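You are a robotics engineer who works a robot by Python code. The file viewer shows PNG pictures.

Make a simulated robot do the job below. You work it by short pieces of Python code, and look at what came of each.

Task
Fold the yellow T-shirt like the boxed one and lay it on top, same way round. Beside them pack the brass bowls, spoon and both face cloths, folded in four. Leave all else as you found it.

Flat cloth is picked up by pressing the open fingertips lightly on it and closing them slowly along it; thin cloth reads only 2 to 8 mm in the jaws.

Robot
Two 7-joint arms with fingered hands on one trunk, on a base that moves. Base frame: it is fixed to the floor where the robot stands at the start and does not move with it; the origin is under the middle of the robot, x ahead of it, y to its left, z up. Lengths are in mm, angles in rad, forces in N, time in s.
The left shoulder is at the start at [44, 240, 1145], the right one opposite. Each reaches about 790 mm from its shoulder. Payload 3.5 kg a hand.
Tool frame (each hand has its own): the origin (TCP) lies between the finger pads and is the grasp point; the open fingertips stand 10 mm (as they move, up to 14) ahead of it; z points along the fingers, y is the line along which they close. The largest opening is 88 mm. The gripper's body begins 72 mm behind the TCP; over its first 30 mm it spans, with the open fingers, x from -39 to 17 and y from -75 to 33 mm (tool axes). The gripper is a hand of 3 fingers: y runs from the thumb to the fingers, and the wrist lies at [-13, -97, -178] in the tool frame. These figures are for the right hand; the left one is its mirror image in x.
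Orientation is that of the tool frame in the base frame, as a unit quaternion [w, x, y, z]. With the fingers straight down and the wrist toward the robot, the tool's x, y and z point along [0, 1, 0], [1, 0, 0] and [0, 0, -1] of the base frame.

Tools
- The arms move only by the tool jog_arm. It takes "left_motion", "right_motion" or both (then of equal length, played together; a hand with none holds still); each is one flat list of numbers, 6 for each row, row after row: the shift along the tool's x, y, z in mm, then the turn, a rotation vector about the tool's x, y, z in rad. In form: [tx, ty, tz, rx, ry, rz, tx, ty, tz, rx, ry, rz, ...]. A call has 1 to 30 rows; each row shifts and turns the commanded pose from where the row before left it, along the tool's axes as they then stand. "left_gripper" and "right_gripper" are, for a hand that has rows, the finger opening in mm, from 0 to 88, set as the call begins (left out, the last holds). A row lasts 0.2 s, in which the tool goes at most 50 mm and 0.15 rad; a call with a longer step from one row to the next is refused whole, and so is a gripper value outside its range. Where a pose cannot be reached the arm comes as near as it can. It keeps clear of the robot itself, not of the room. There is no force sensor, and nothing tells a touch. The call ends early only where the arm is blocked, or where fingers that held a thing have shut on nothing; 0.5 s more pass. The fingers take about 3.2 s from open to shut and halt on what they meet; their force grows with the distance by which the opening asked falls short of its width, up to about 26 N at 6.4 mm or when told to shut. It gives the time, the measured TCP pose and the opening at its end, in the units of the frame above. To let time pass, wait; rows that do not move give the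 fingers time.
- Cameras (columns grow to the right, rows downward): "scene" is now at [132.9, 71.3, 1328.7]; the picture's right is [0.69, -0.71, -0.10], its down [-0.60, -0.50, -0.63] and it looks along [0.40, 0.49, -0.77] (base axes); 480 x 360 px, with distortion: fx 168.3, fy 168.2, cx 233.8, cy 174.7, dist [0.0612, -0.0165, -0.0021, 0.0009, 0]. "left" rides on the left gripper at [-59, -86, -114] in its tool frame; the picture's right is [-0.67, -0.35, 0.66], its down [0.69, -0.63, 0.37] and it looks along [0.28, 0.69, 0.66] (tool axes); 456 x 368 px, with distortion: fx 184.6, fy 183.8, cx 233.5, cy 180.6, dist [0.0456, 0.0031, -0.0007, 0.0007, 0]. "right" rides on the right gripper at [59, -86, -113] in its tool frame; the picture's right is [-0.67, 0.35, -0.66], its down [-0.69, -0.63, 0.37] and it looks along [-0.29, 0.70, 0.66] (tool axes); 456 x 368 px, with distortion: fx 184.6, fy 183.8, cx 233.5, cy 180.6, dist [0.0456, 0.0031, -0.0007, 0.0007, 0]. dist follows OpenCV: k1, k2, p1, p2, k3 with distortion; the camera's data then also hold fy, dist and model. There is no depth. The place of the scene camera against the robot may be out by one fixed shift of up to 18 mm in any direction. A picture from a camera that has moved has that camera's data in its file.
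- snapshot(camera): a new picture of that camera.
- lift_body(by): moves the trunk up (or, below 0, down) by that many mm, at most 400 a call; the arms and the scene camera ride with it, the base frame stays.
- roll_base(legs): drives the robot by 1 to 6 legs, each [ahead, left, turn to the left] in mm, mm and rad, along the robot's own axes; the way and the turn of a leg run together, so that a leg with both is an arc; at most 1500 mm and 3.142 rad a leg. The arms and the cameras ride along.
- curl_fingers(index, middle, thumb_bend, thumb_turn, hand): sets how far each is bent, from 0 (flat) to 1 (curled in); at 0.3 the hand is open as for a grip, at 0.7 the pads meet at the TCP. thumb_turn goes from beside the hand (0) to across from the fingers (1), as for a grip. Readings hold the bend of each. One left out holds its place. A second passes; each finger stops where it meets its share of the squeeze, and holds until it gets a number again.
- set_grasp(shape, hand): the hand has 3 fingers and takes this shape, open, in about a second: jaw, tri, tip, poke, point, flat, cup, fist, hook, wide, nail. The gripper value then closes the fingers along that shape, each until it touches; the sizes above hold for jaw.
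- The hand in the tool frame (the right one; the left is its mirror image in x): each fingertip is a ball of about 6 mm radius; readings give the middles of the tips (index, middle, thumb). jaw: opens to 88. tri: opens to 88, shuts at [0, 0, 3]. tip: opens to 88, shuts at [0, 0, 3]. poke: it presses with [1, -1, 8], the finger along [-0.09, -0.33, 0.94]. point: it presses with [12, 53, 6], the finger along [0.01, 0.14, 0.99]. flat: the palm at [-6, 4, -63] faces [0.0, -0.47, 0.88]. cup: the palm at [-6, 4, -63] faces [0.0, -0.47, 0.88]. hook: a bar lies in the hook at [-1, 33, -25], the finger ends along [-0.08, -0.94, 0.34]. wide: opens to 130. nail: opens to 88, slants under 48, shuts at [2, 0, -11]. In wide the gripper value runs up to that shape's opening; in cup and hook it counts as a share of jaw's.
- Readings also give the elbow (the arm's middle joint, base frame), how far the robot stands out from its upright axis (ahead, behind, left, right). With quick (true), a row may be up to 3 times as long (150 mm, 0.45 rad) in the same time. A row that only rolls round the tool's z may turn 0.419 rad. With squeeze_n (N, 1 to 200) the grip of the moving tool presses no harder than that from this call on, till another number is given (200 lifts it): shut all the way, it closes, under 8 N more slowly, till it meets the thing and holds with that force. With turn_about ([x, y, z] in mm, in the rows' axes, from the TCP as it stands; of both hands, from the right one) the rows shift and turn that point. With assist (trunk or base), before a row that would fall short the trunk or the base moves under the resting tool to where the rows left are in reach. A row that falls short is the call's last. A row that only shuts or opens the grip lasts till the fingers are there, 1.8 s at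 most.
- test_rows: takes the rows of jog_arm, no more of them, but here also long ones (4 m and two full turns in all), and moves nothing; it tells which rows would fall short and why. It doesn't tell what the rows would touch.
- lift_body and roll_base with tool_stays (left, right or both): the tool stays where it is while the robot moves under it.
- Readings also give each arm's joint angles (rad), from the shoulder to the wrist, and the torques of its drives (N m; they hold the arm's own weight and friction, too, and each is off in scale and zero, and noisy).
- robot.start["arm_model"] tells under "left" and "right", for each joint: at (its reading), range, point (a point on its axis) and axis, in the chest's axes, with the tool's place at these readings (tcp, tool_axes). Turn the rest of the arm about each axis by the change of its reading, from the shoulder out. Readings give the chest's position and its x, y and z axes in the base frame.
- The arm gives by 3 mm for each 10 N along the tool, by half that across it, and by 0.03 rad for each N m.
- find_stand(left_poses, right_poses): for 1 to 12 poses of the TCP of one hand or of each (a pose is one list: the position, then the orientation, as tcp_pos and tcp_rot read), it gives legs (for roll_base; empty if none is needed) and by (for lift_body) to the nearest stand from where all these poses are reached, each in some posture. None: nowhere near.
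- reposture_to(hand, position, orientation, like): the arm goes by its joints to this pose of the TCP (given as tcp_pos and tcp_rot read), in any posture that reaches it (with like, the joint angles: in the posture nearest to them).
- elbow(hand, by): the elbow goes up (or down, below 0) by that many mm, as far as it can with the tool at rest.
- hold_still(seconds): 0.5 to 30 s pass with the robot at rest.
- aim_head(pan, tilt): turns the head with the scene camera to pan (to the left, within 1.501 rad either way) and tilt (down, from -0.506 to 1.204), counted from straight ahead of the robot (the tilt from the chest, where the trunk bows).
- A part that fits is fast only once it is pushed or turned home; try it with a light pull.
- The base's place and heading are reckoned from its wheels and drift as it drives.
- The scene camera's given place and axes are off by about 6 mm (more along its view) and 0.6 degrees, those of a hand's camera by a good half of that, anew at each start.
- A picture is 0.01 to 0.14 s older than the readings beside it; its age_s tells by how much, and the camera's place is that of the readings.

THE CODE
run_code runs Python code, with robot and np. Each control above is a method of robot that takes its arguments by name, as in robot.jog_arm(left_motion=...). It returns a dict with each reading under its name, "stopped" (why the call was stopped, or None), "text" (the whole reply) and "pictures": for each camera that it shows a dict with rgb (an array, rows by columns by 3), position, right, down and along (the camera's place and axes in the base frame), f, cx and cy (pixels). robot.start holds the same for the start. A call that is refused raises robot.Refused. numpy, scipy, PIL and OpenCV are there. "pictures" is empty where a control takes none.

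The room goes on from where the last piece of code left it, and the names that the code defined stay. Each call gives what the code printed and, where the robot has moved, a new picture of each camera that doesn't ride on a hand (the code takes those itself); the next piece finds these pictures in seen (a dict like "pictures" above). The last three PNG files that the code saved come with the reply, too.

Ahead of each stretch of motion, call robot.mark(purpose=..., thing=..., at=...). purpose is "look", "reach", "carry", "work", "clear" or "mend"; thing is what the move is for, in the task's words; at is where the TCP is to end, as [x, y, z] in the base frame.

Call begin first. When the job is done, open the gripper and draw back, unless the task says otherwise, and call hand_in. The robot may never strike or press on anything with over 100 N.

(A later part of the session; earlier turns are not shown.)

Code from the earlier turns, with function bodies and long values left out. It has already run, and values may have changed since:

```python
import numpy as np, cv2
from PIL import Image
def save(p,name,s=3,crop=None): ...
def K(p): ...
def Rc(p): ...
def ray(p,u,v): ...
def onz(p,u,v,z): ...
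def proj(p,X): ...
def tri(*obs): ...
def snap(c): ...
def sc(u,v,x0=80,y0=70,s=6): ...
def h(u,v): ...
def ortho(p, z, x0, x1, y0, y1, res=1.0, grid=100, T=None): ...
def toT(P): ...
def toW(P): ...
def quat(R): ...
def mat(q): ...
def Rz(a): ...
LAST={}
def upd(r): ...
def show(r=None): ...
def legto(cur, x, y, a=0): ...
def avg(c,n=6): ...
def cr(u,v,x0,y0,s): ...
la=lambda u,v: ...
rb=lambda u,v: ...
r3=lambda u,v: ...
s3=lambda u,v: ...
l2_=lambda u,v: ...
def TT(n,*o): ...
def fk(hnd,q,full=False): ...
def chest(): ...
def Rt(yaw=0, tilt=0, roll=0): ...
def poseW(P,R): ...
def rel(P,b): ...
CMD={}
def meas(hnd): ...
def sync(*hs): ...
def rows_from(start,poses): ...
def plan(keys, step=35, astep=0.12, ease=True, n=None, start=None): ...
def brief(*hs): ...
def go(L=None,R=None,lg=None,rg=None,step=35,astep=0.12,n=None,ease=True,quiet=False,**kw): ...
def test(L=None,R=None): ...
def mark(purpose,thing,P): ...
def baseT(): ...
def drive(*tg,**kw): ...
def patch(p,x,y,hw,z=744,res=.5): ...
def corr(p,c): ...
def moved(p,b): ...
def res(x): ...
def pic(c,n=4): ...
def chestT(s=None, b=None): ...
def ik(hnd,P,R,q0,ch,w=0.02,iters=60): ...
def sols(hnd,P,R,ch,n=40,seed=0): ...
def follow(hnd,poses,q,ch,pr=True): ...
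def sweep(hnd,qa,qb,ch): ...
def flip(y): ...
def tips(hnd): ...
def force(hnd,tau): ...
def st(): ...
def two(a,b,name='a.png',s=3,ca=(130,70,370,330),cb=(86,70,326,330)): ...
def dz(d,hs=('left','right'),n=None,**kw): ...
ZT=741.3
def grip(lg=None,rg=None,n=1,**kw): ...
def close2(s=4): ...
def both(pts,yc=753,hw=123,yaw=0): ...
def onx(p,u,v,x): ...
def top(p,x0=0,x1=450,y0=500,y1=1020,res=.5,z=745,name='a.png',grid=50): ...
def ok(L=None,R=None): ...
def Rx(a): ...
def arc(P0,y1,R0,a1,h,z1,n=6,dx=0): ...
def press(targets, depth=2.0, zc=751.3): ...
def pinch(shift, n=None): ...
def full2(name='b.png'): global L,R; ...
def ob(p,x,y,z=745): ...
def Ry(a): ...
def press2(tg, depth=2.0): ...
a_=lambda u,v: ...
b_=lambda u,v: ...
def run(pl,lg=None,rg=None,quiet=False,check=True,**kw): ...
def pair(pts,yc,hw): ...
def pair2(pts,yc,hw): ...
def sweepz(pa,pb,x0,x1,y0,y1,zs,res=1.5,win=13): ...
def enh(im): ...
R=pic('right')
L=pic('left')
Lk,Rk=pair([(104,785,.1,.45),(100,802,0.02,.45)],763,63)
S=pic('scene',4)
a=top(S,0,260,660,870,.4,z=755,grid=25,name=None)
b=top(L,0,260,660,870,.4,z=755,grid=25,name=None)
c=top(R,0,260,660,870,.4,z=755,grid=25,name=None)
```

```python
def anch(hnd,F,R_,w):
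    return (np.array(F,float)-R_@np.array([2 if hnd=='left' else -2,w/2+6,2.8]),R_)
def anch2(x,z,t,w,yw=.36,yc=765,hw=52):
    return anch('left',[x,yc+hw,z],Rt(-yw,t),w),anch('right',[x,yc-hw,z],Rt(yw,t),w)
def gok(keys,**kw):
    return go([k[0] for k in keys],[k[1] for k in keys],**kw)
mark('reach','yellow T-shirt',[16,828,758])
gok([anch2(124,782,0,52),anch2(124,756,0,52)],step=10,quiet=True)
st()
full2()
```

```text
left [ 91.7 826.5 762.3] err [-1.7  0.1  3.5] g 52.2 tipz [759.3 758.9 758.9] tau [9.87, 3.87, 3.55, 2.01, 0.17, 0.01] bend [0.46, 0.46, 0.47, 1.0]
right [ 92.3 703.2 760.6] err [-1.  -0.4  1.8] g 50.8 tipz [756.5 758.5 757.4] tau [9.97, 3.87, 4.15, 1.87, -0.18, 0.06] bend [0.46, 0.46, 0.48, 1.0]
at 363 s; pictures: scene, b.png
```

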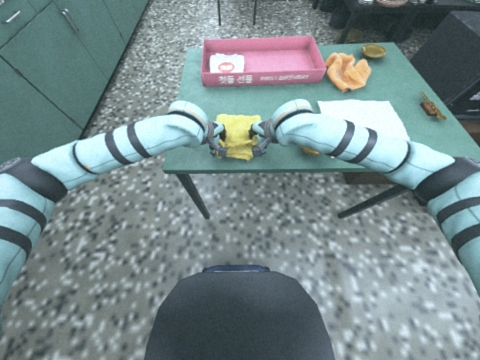

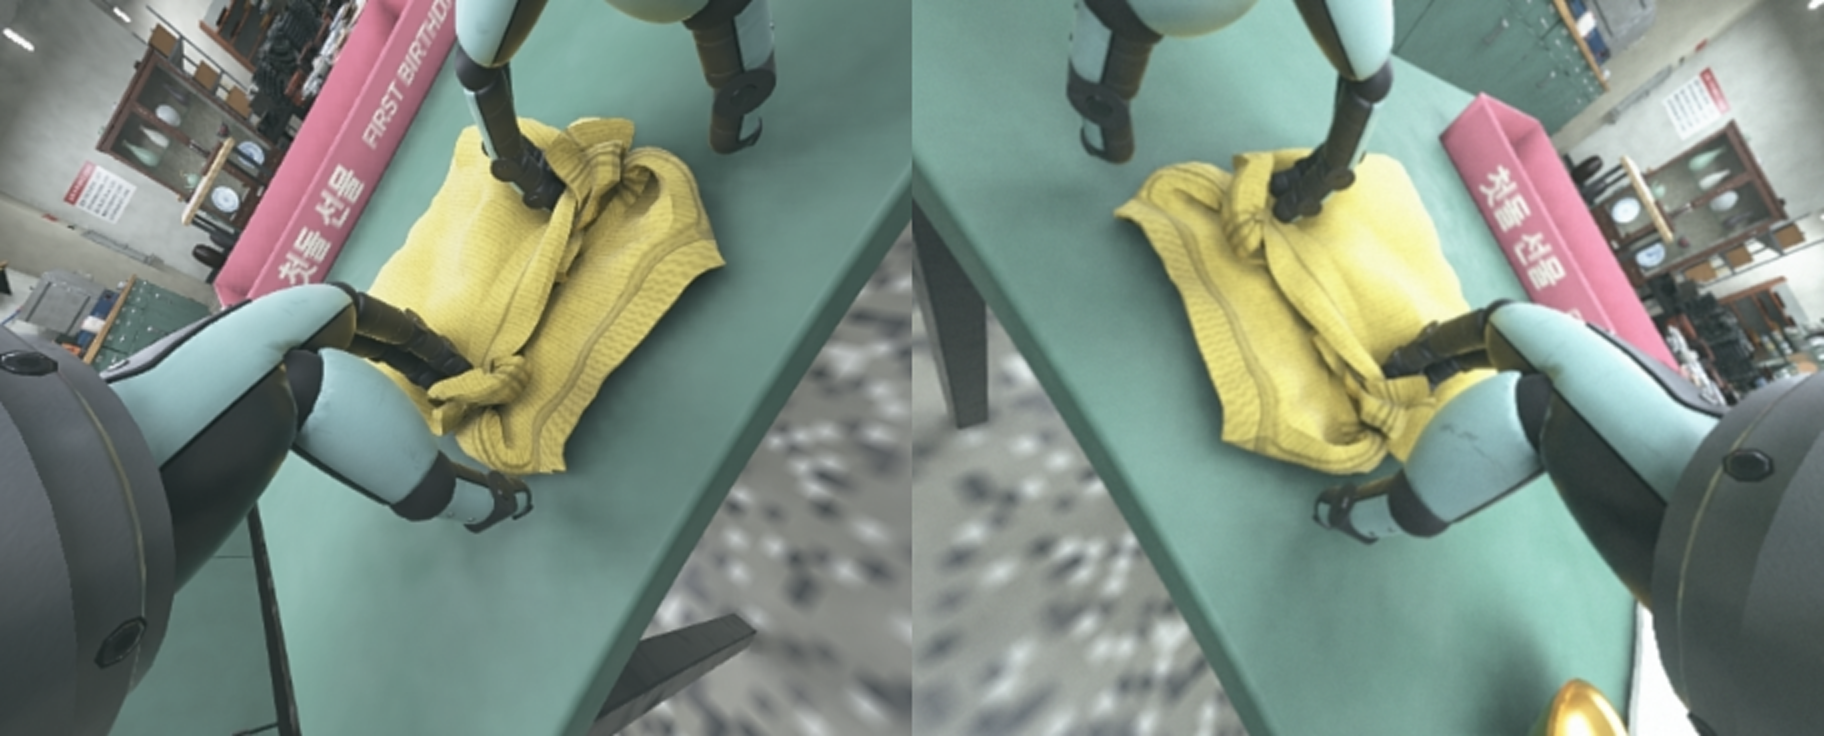

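```python
gok([anch2(125,751.5,0,52)],step=4,quiet=True); st()
gok([anch2(47,751.5,0,52)],step=11,quiet=True); st()
full2()
S=pic('scene',4); a=top(S,-80,180,660,870,.4,z=750,grid=25,name=None)
b=top(L,-80,180,660,870,.4,z=745,grid=25,name=None);c=top(R,-80,180,660,870,.4,z=745,grid=25,name=None)
Image.fromarray(np.hstack([a,b,c])).save('a.png')
```

```text
left [ 93.3 826.3 760.7] err [-1.1 -0.1  6.4] g 51.2 tipz [757.9 756.7 756.9] tau [7.3, 3.14, 1.47, 0.82, 0.58, -0.16] bend [0.47, 0.47, 0.46, 1.0]
right [ 93.  703.6 757.2] err [-1.4  0.   2.9] g 52.0 tipz [754.1 755.2 754.2] tau [8.94, 3.9, 3.42, 1.63, -0.01, -0.03] bend [0.46, 0.46, 0.47, 1.0]
left [ 16.3 826.1 758.8] err [-0.  -0.3  4.5] g 51.0 tipz [755.5 755.8 755.2] tau [8.54, 3.91, 2.54, 1.84, 0.58, -0.13] bend [0.48, 0.47, 0.46, 1.0]
right [ 15.9 703.4 757.3] err [-0.4 -0.2  3. ] g 53.2 tipz [753.3 755.4 754.2] tau [7.83, 4.16, 2.78, 1.82, 0.32, 0.01] bend [0.46, 0.47, 0.46, 1.0]
at 367 s; pictures: scene, b.png, a.png
```

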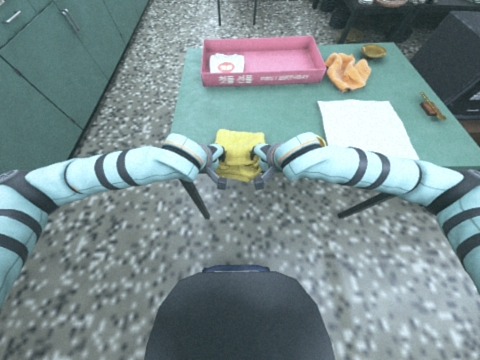

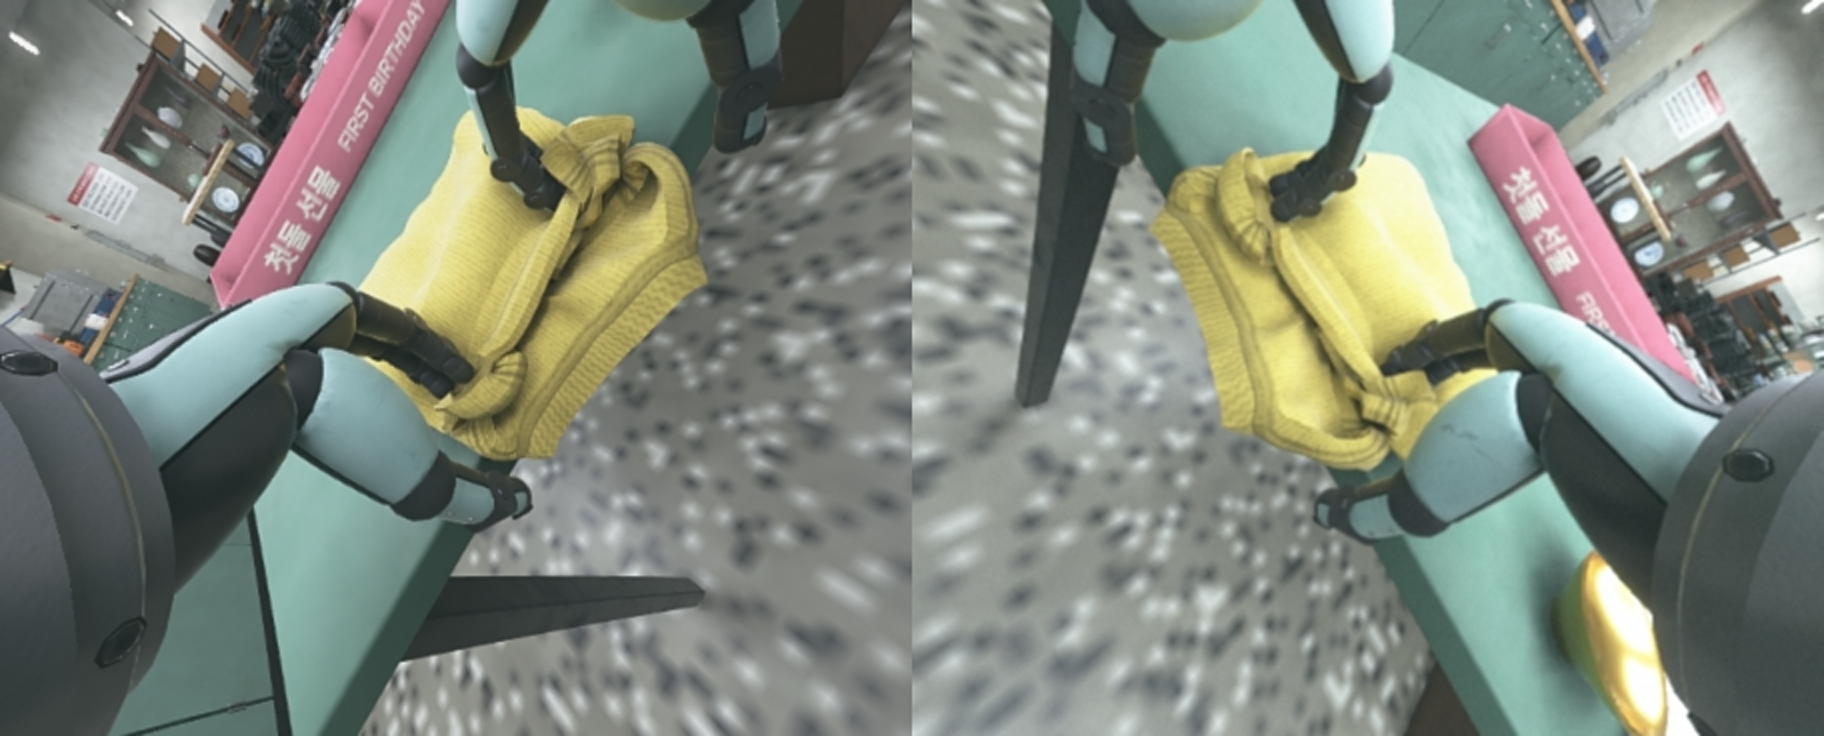

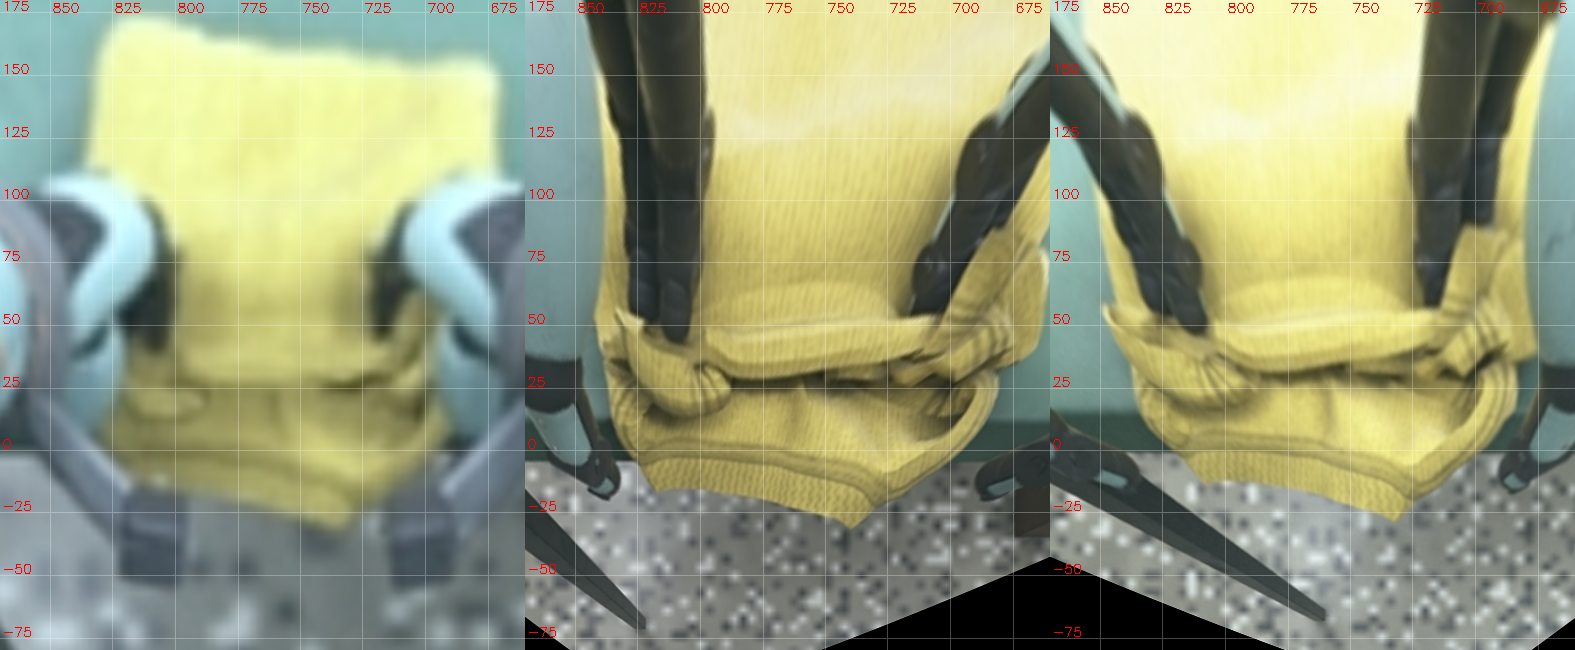

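```python
go([anch('left',[33,817,752.5],Rt(-.36,0),52)],[anch('right',[42,713,752],Rt(.36,0),52)],step=6,quiet=True); st()
full2()
b=top(L,-80,100,660,870,.3,z=743,grid=25,name=None);c=top(R,-80,100,660,870,.3,z=743,grid=25,name=None)
Image.fromarray(np.hstack([b,c])).save('a.png')
```

```text
left [  1.8 826.1 758.7] err [-0.5 -0.3  3.4] g 52.8 tipz [755.7 755.7 755.1] tau [8.44, 3.02, 2.75, 2.13, 0.47, 0.15] bend [0.45, 0.46, 0.46, 1.0]
right [ 11.5 703.4 757.1] err [ 0.2 -0.2  2.3] g 52.8 tipz [753.  755.1 754.1] tau [7.89, 4.4, 2.83, 2.12, 0.23, 0.06] bend [0.46, 0.46, 0.46, 1.0]
at 368 s; pictures: scene, b.png, a.png
```

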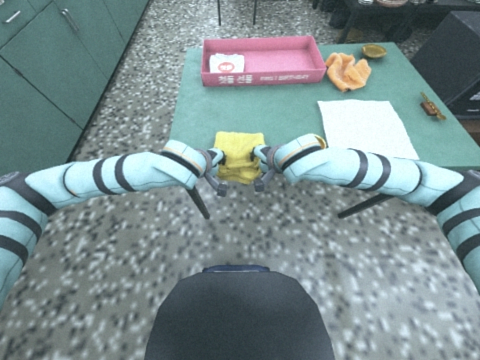

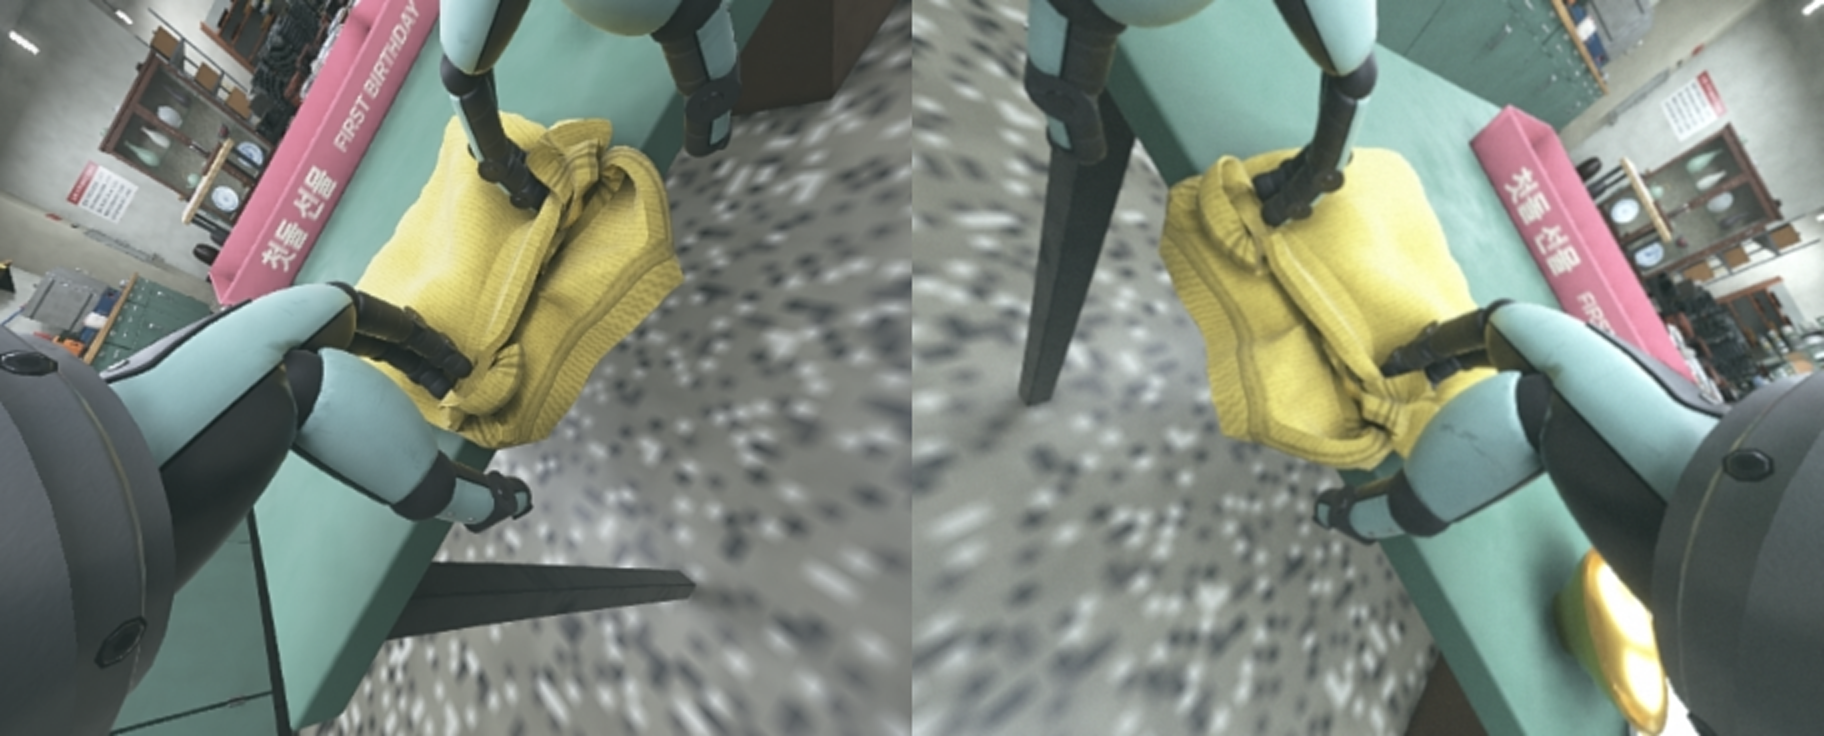

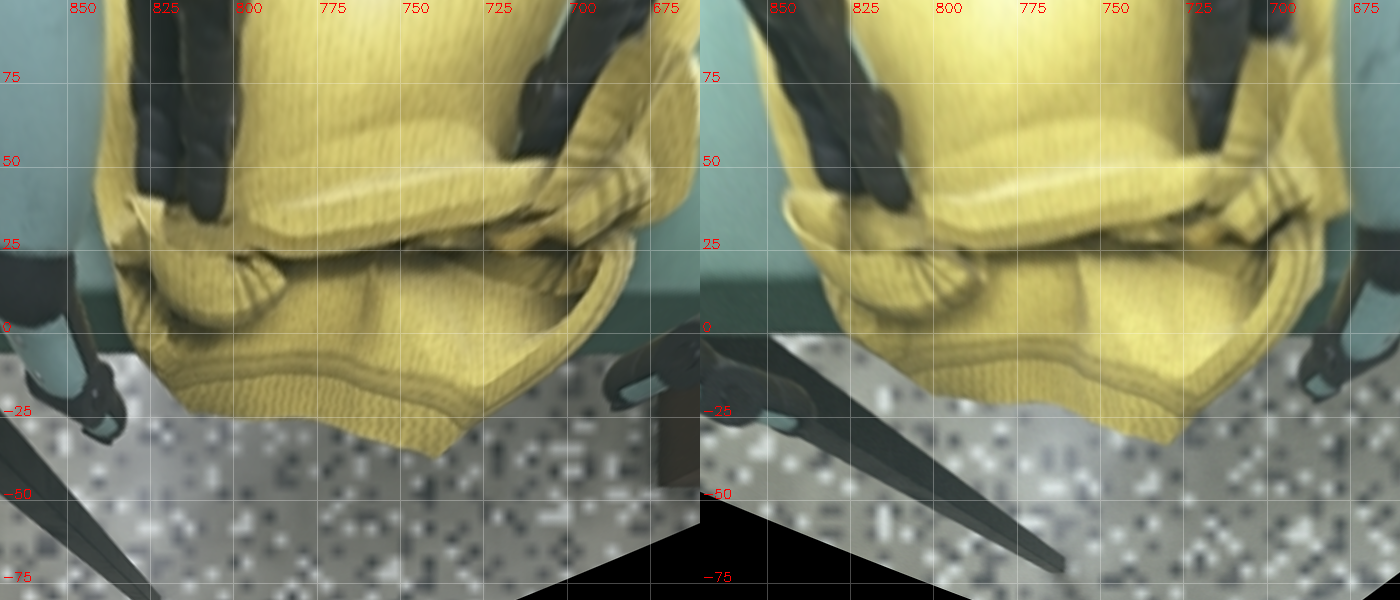

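```python
TT('Ltip',(L,274,219),(R,128.5,136))
TT('Lneck',(L,263,221),(R,125,116))
TT('Rtip',(L,341.5,141),(R,155,216))
TT('Rneck',(L,338,123),(R,170,220))
two(L,R,'a.png',s=7,ca=(200,160,300,260),cb=(100,60,200,160))
two(L,R,'b.png',s=7,ca=(255,50,355,150),cb=(145,170,245,270))
print(tips('left'),tips('right'))
```

```text
Ltip [ 11.  818.5 688. ] [0.7, 0.7]
Lneck [  1.9 823.3 717.2] [0.8, 0.8]
Rtip [-25.5 730.6 722.6] [1.5, 1.5]
Rneck [-22.  722.  734.4] [0.9, 0.9]
[[ 31.1461 809.3663 755.6877]
 [ 34.9325 822.363  755.6837]
 [-29.3885 837.6316 755.1117]] [[ 40.2638 719.3901 753.0274]
 [ 44.3009 706.06   755.1349]
 [-19.1732 691.9031 754.0658]]
at 368 s; pictures: a.png, b.png
```

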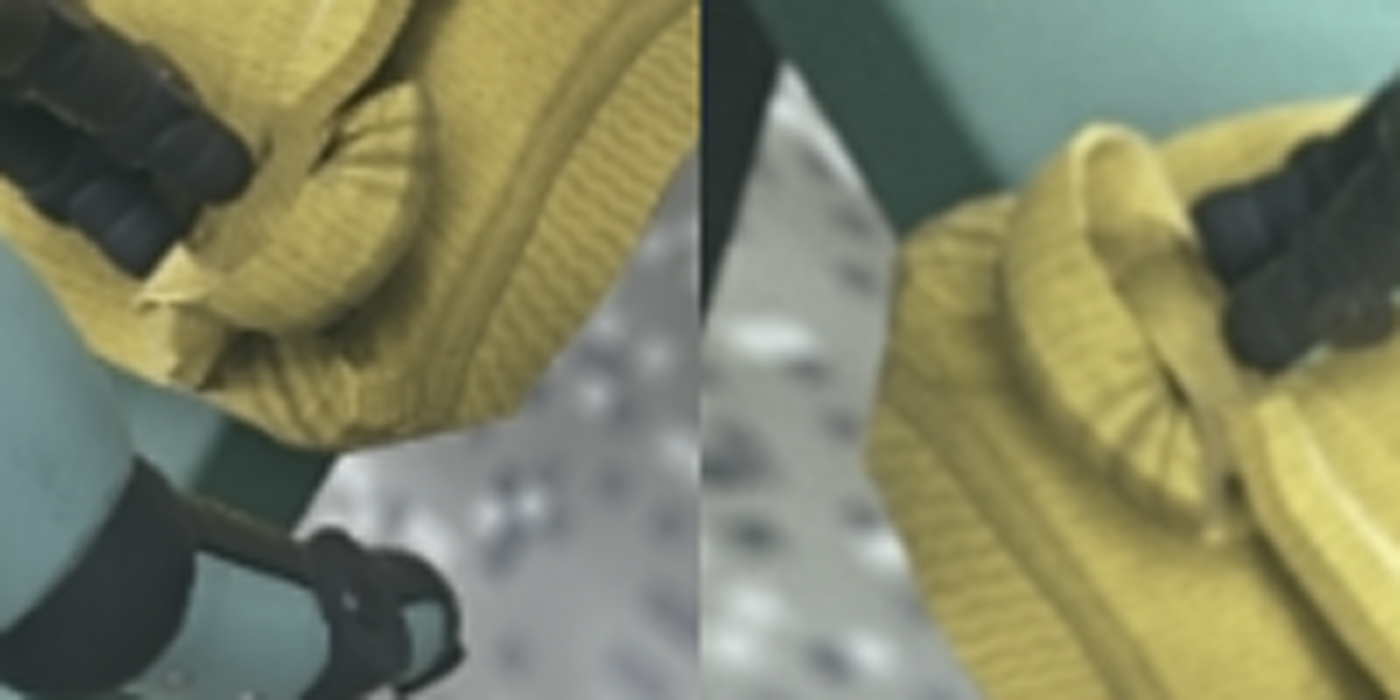

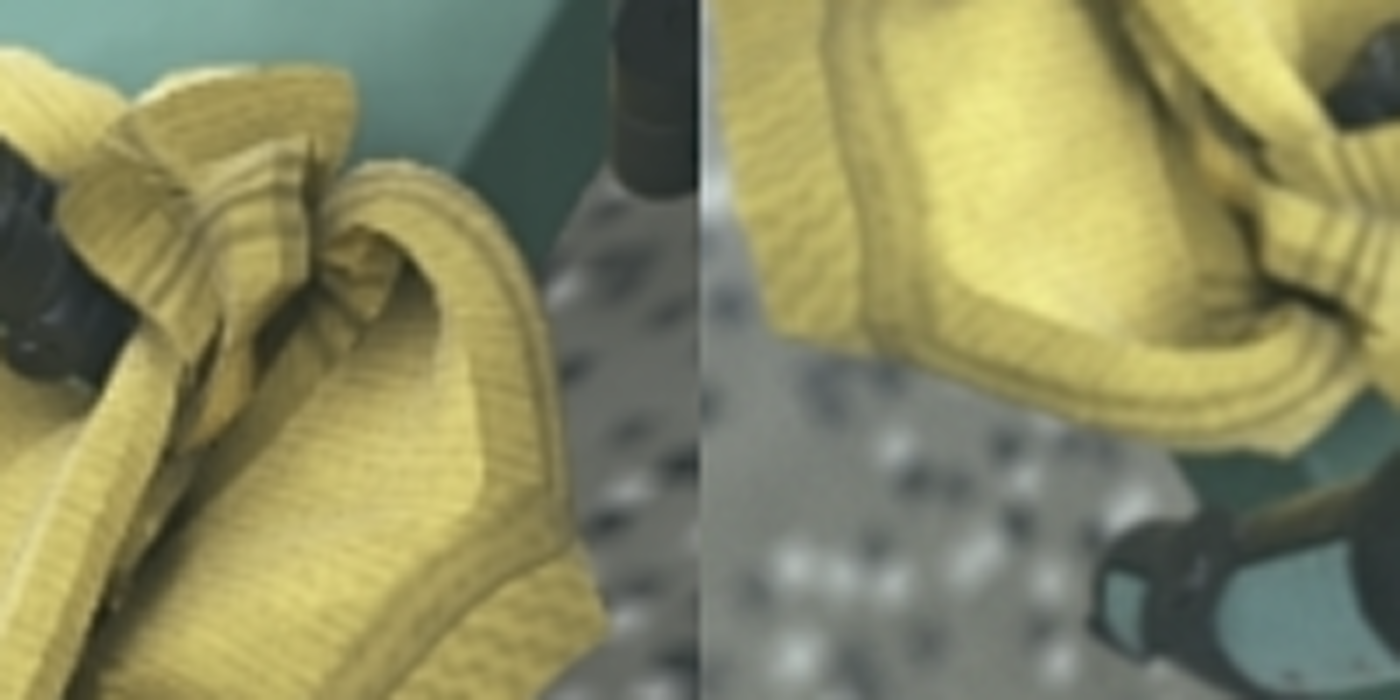

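```python
mark('mend','yellow T-shirt',[19,825,758])
go([anch('left',[50,816,752],Rt(-.25,0),52)],[anch('right',[44,713,752],Rt(.25,0),52)],step=6,quiet=True); st()
full2()
b=top(L,-80,100,660,870,.3,z=743,grid=25,name=None);c=top(R,-80,100,660,870,.3,z=743,grid=25,name=None)
Image.fromarray(np.hstack([b,c])).save('a.png')
```

```text
left [ 16.7 821.7 758.7] err [-1.8 -0.3  3.9] g 52.2 tipz [755.2 756.2 755.1] tau [9.1, 3.28, 3.4, 1.06, 0.07, 0.02] bend [0.47, 0.46, 0.46, 1.0]
right [ 12.  706.8 757.2] err [-0.5 -0.2  2.4] g 52.0 tipz [754.4 754.1 754. ] tau [7.99, 3.48, 3.03, 1.6, -0.02, 0.0] bend [0.47, 0.47, 0.46, 1.0]
at 370 s; pictures: scene, b.png, a.png
```

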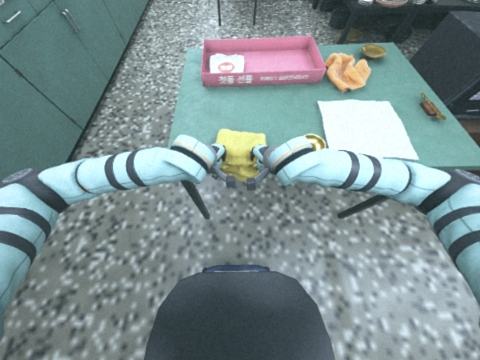

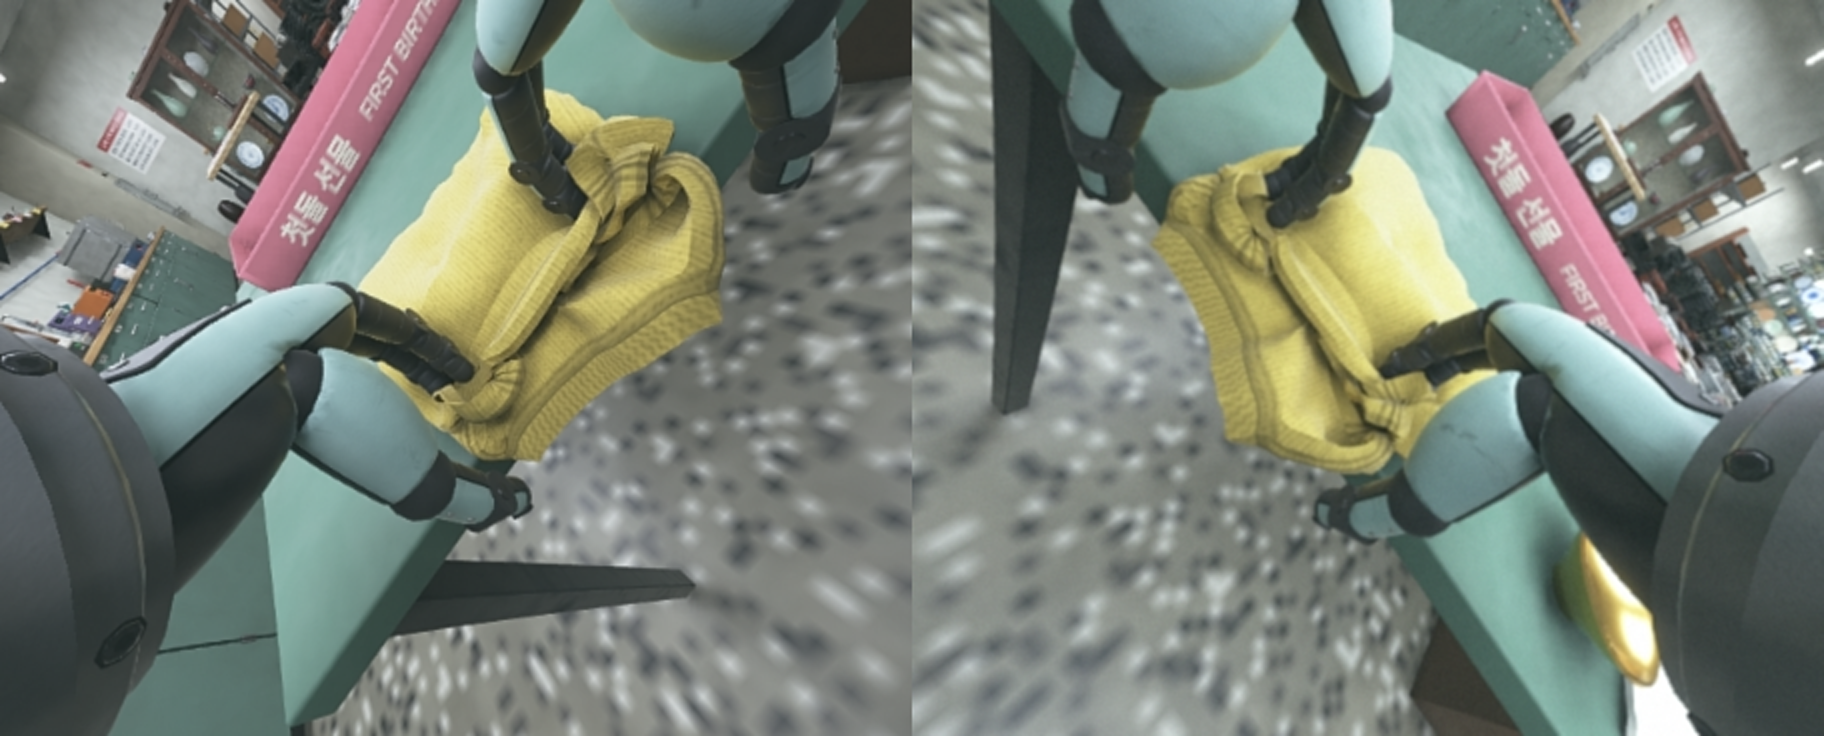

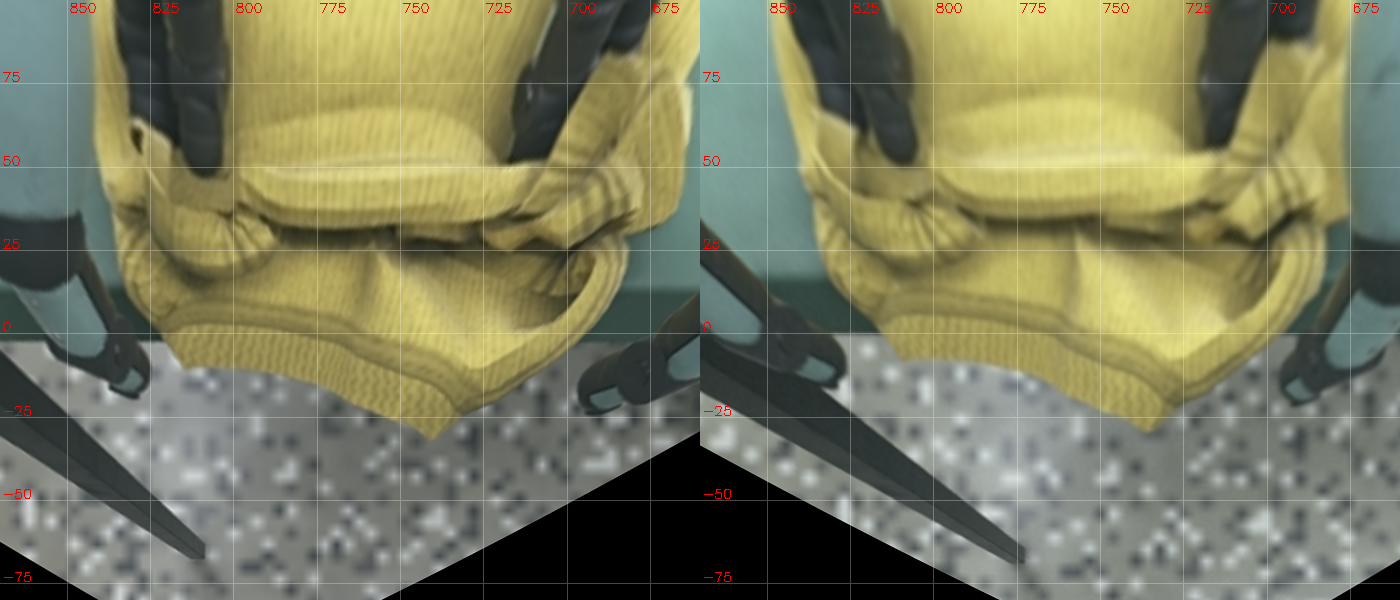

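```python
TT('Ltip',(L,270,230),(R,120,121.5))
TT('Lneck',(L,259,229.5),(R,127,112))
TT('Rtip',(L,361,161),(R,157.5,220))
TT('Rneck',(L,360,144),(R,172,222))
for p_,uv in ((L,(258,228)),(L,(223,279)),(L,(140,340)),(R,(252,286)),(R,(290,345))):
    print(toT(onz(p_,*uv,ZT)) )
two(L,R,'a.png',s=7,ca=(200,170,300,270),cb=(100,60,200,160))
```

```text
Ltip [  1.3 818.3 725.8] [1.8, 1.8]
Lneck [ 11.2 825.  726.2] [2.6, 2.6]
Rtip [-22.5 734.1 723.7] [1.5, 1.5]
Rneck [-19.3 726.6 734.2] [1.5, 1.5]
[ -0.2668 820.4218 741.3   ]
[ -1.8905 872.7121 741.3   ]
[ 35.9316 991.8464 741.3   ]
[  3.1587 638.3672 741.3   ]
[  0.4045 575.7774 741.3   ]
at 370 s; pictures: a.png
```

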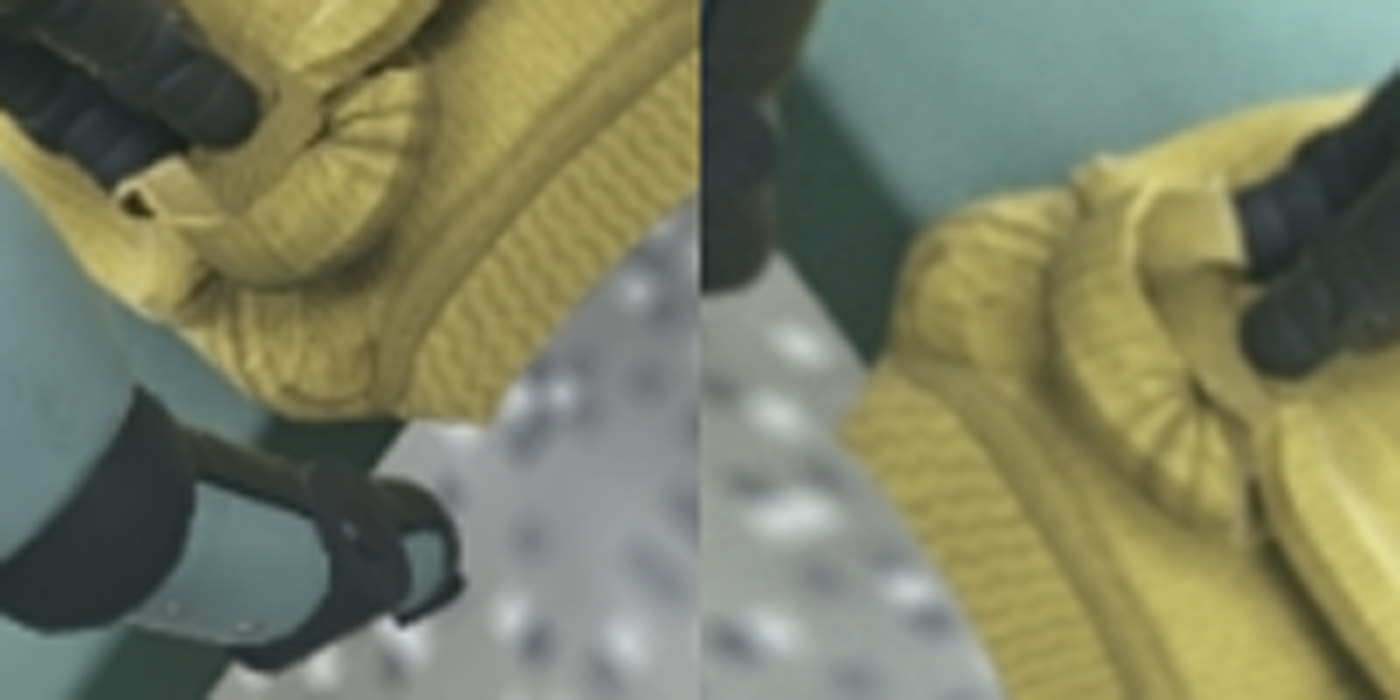

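```python
mark('reach','yellow T-shirt',[38,712,756])
F=[44,713,753]
go(None,[anch('right',F,Rt(.22,.52),52)],astep=.12,quiet=True)
go(None,[anch('right',F,Rt(.22,.65),37)],rg=37,n=4,quiet=True)
print(tips('right').round(1),LAST['right_grip_width'])
full2()
```

```text
[[ 42.4 720.  754.7]
 [ 44.8 705.6 755.5]
 [  4.9 706.4 726.1]] 36.2
at 373 s; pictures: scene, b.png
```

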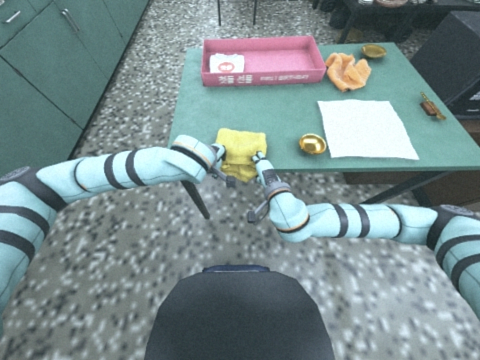

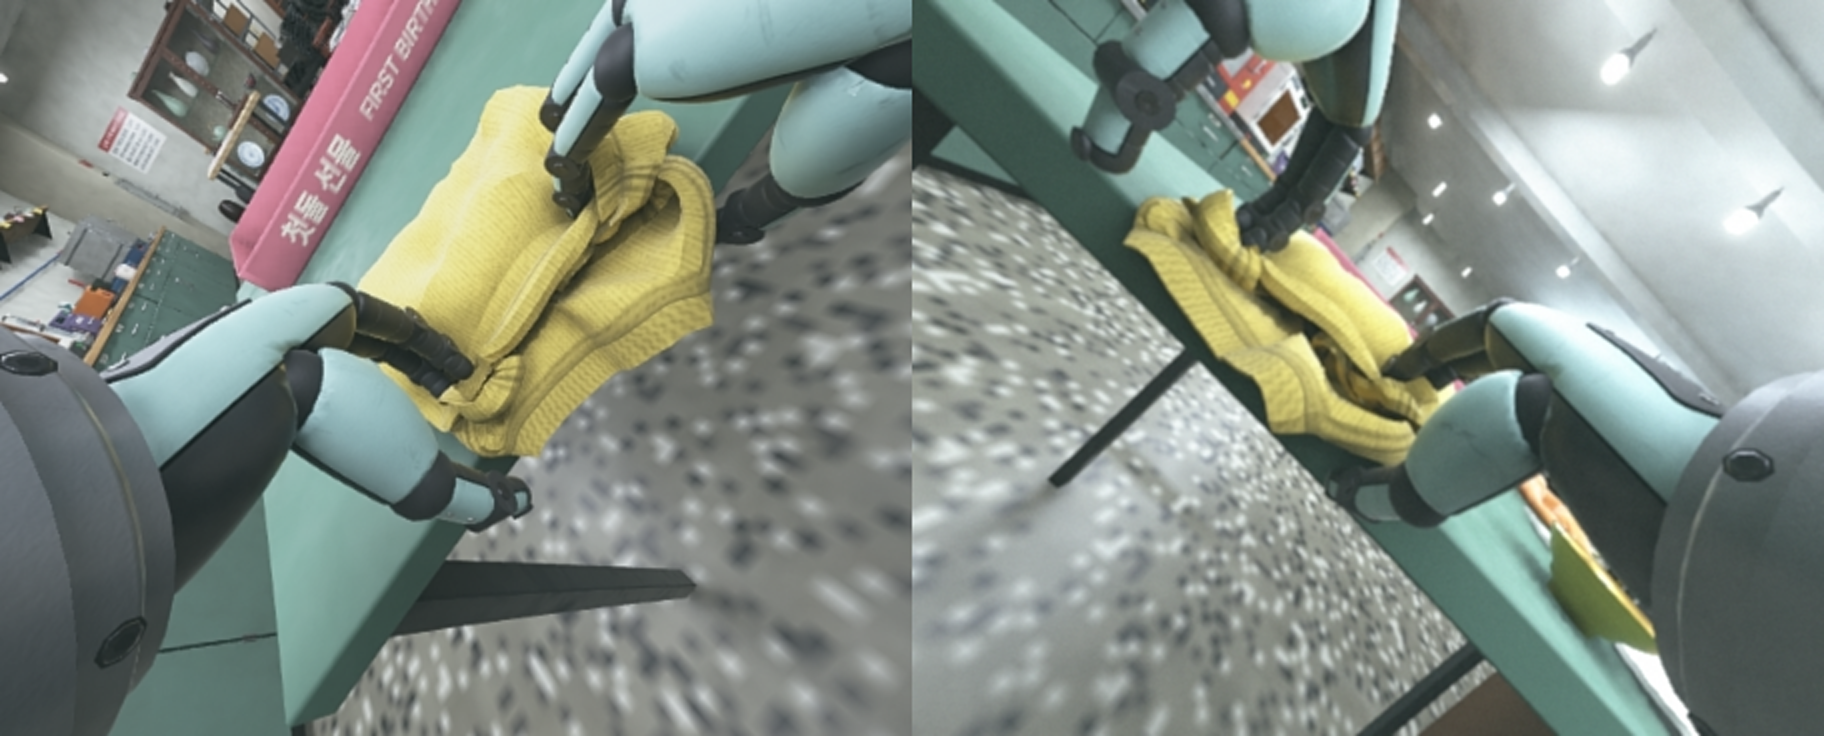

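```python
go(None,[anch('right',F,Rt(.18,.42),28),anch('right',F,Rt(.18,.2),25)],rg=25,n=5,quiet=True)
print(tips('right').round(1),LAST['right_grip_width'])
L1=pic('left',2)
pl=plan({'right':[anch('right',[44,713,754],Rt(.3,.12),0)]},n=5,ease=False); pl['right']+=[pl['right'][-1]]*3
run(pl,None,0,quiet=True)
print(tips('right').round(1),LAST['right_grip_width'])
full2(); two(L1,L,'a.png',s=5,ca=(220,30,400,240),cb=(220,30,400,240))
```

```text
[[ 36.4 718.6 754.2]
 [ 39.6 705.5 754.7]
 [ 14.8 710.9 750.5]] 15.2
[[ 43.4 720.5 756.4]
 [ 47.9 706.8 756.6]
 [ 29.  710.8 755.7]] 7.2
at 376 s; pictures: scene, b.png, a.png
```

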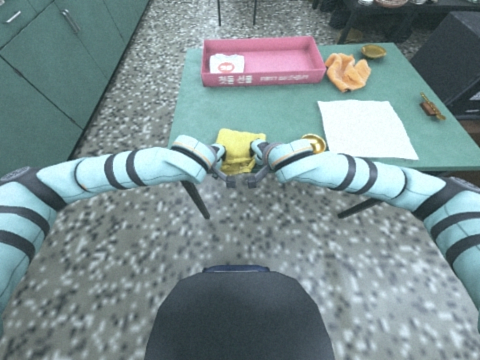

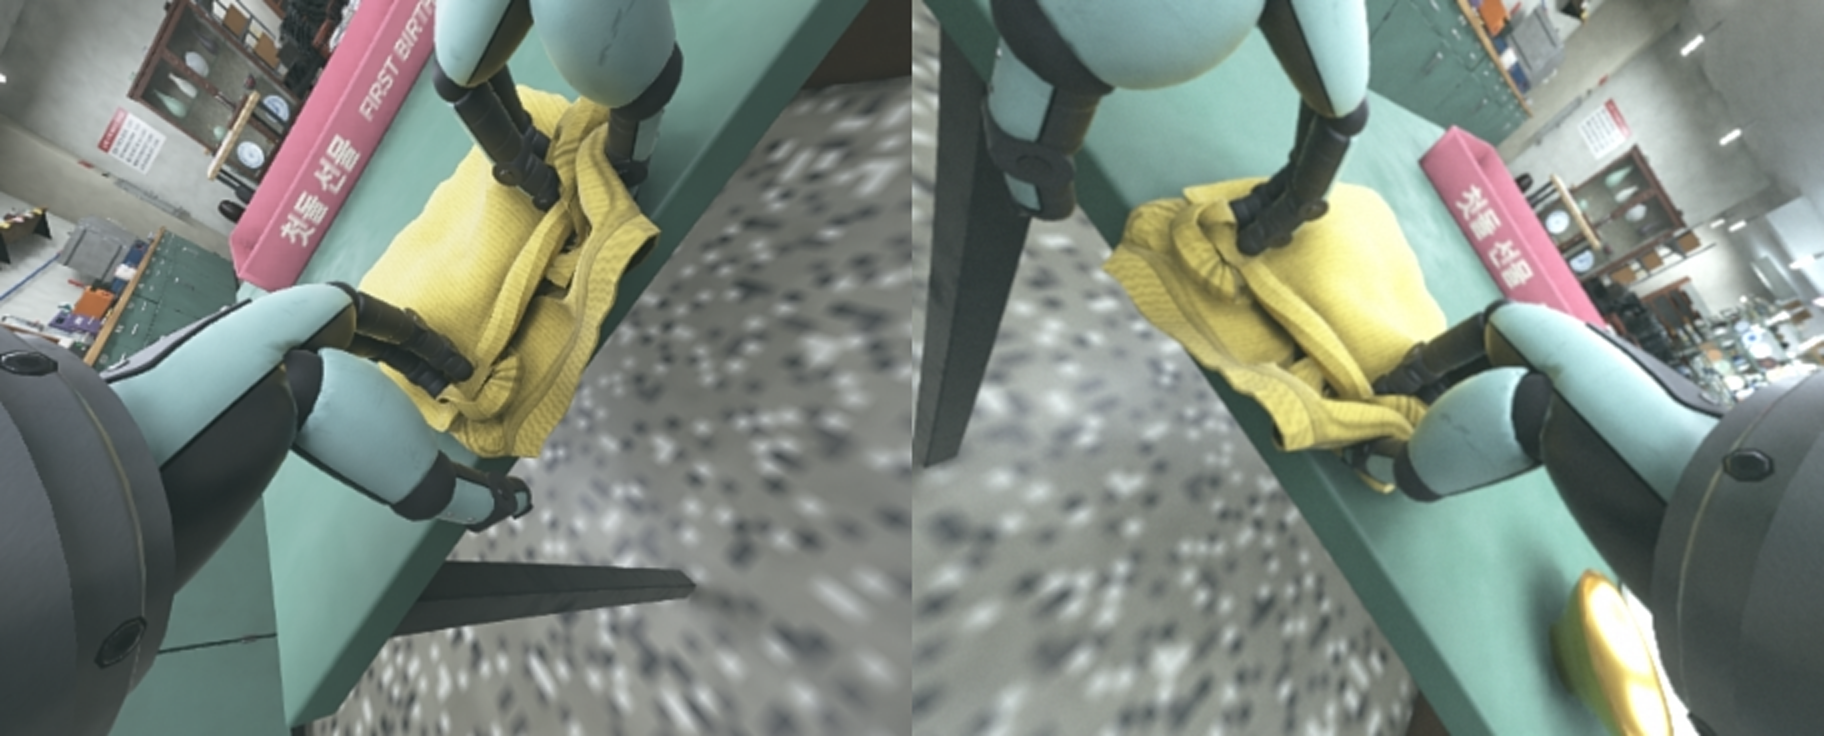

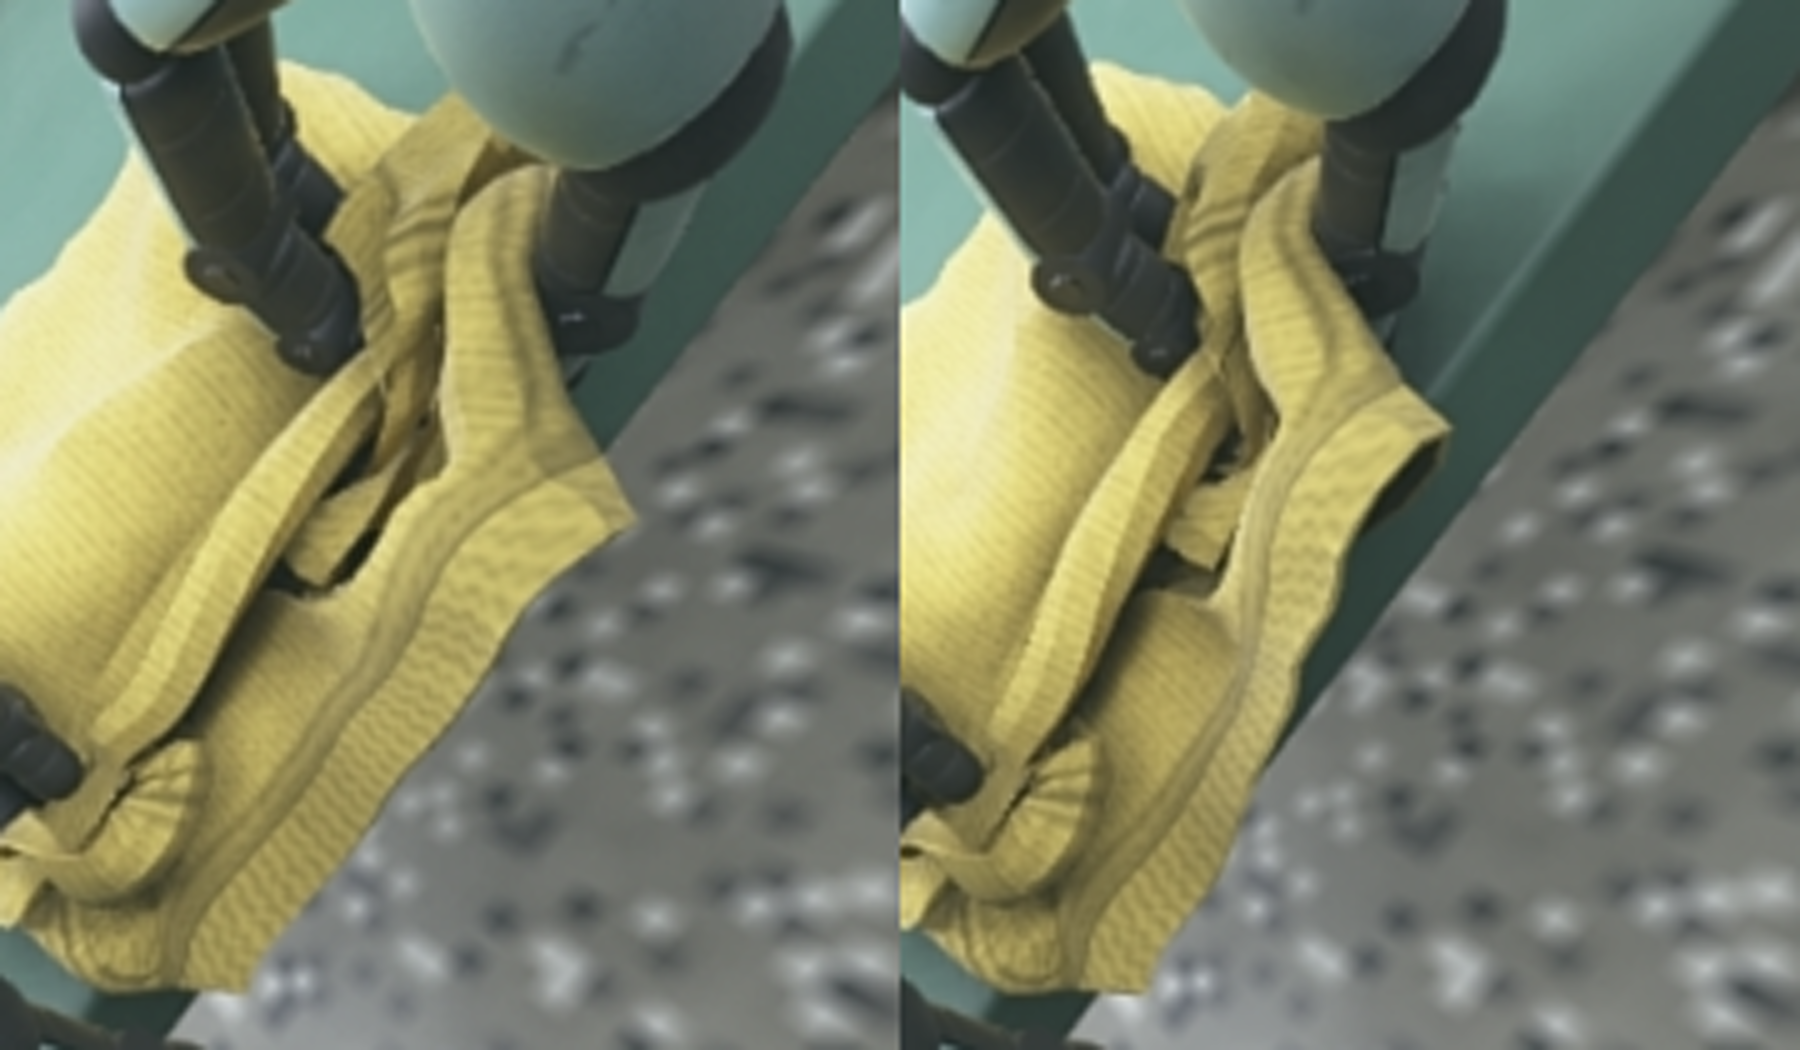

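```python
mark('reach','yellow T-shirt',[44,817,757])
FL=[48,816,753]
PR=CMD['right'][0]+[0,0,2]
go([anch('left',FL,Rt(-.15,.2),56),anch('left',FL,Rt(.12,.62),60)],[(PR,Rt(.55,.12)),(PR,Rt(.65,.12))],lg=60,astep=.12,quiet=True)
print(tips('left').round(1),LAST['left_grip_width'])
go([anch('left',FL,Rt(.12,.76),47)],None,lg=47,n=4)
print(tips('left').round(1),LAST['left_grip_width'])
full2()
```

```text
[[ 47.7 808.5 756.4]
 [ 46.1 822.5 754.8]
 [-12.  806.3 712. ]] 60.4
left [ 24.  810.9 736.8] err [-1.1 -0.4  2.1] 0.008 grip 47.2 q [0.944, 0.476, -1.361, 2.019, 0.099, -2.258, 2.365] el [-162. 1087.  808.]
[[ 48.5 808.5 755.3]
 [ 45.8 822.7 754.3]
 [  4.2 808.6 713.7]] 47.2
at 380 s; pictures: scene, b.png
```

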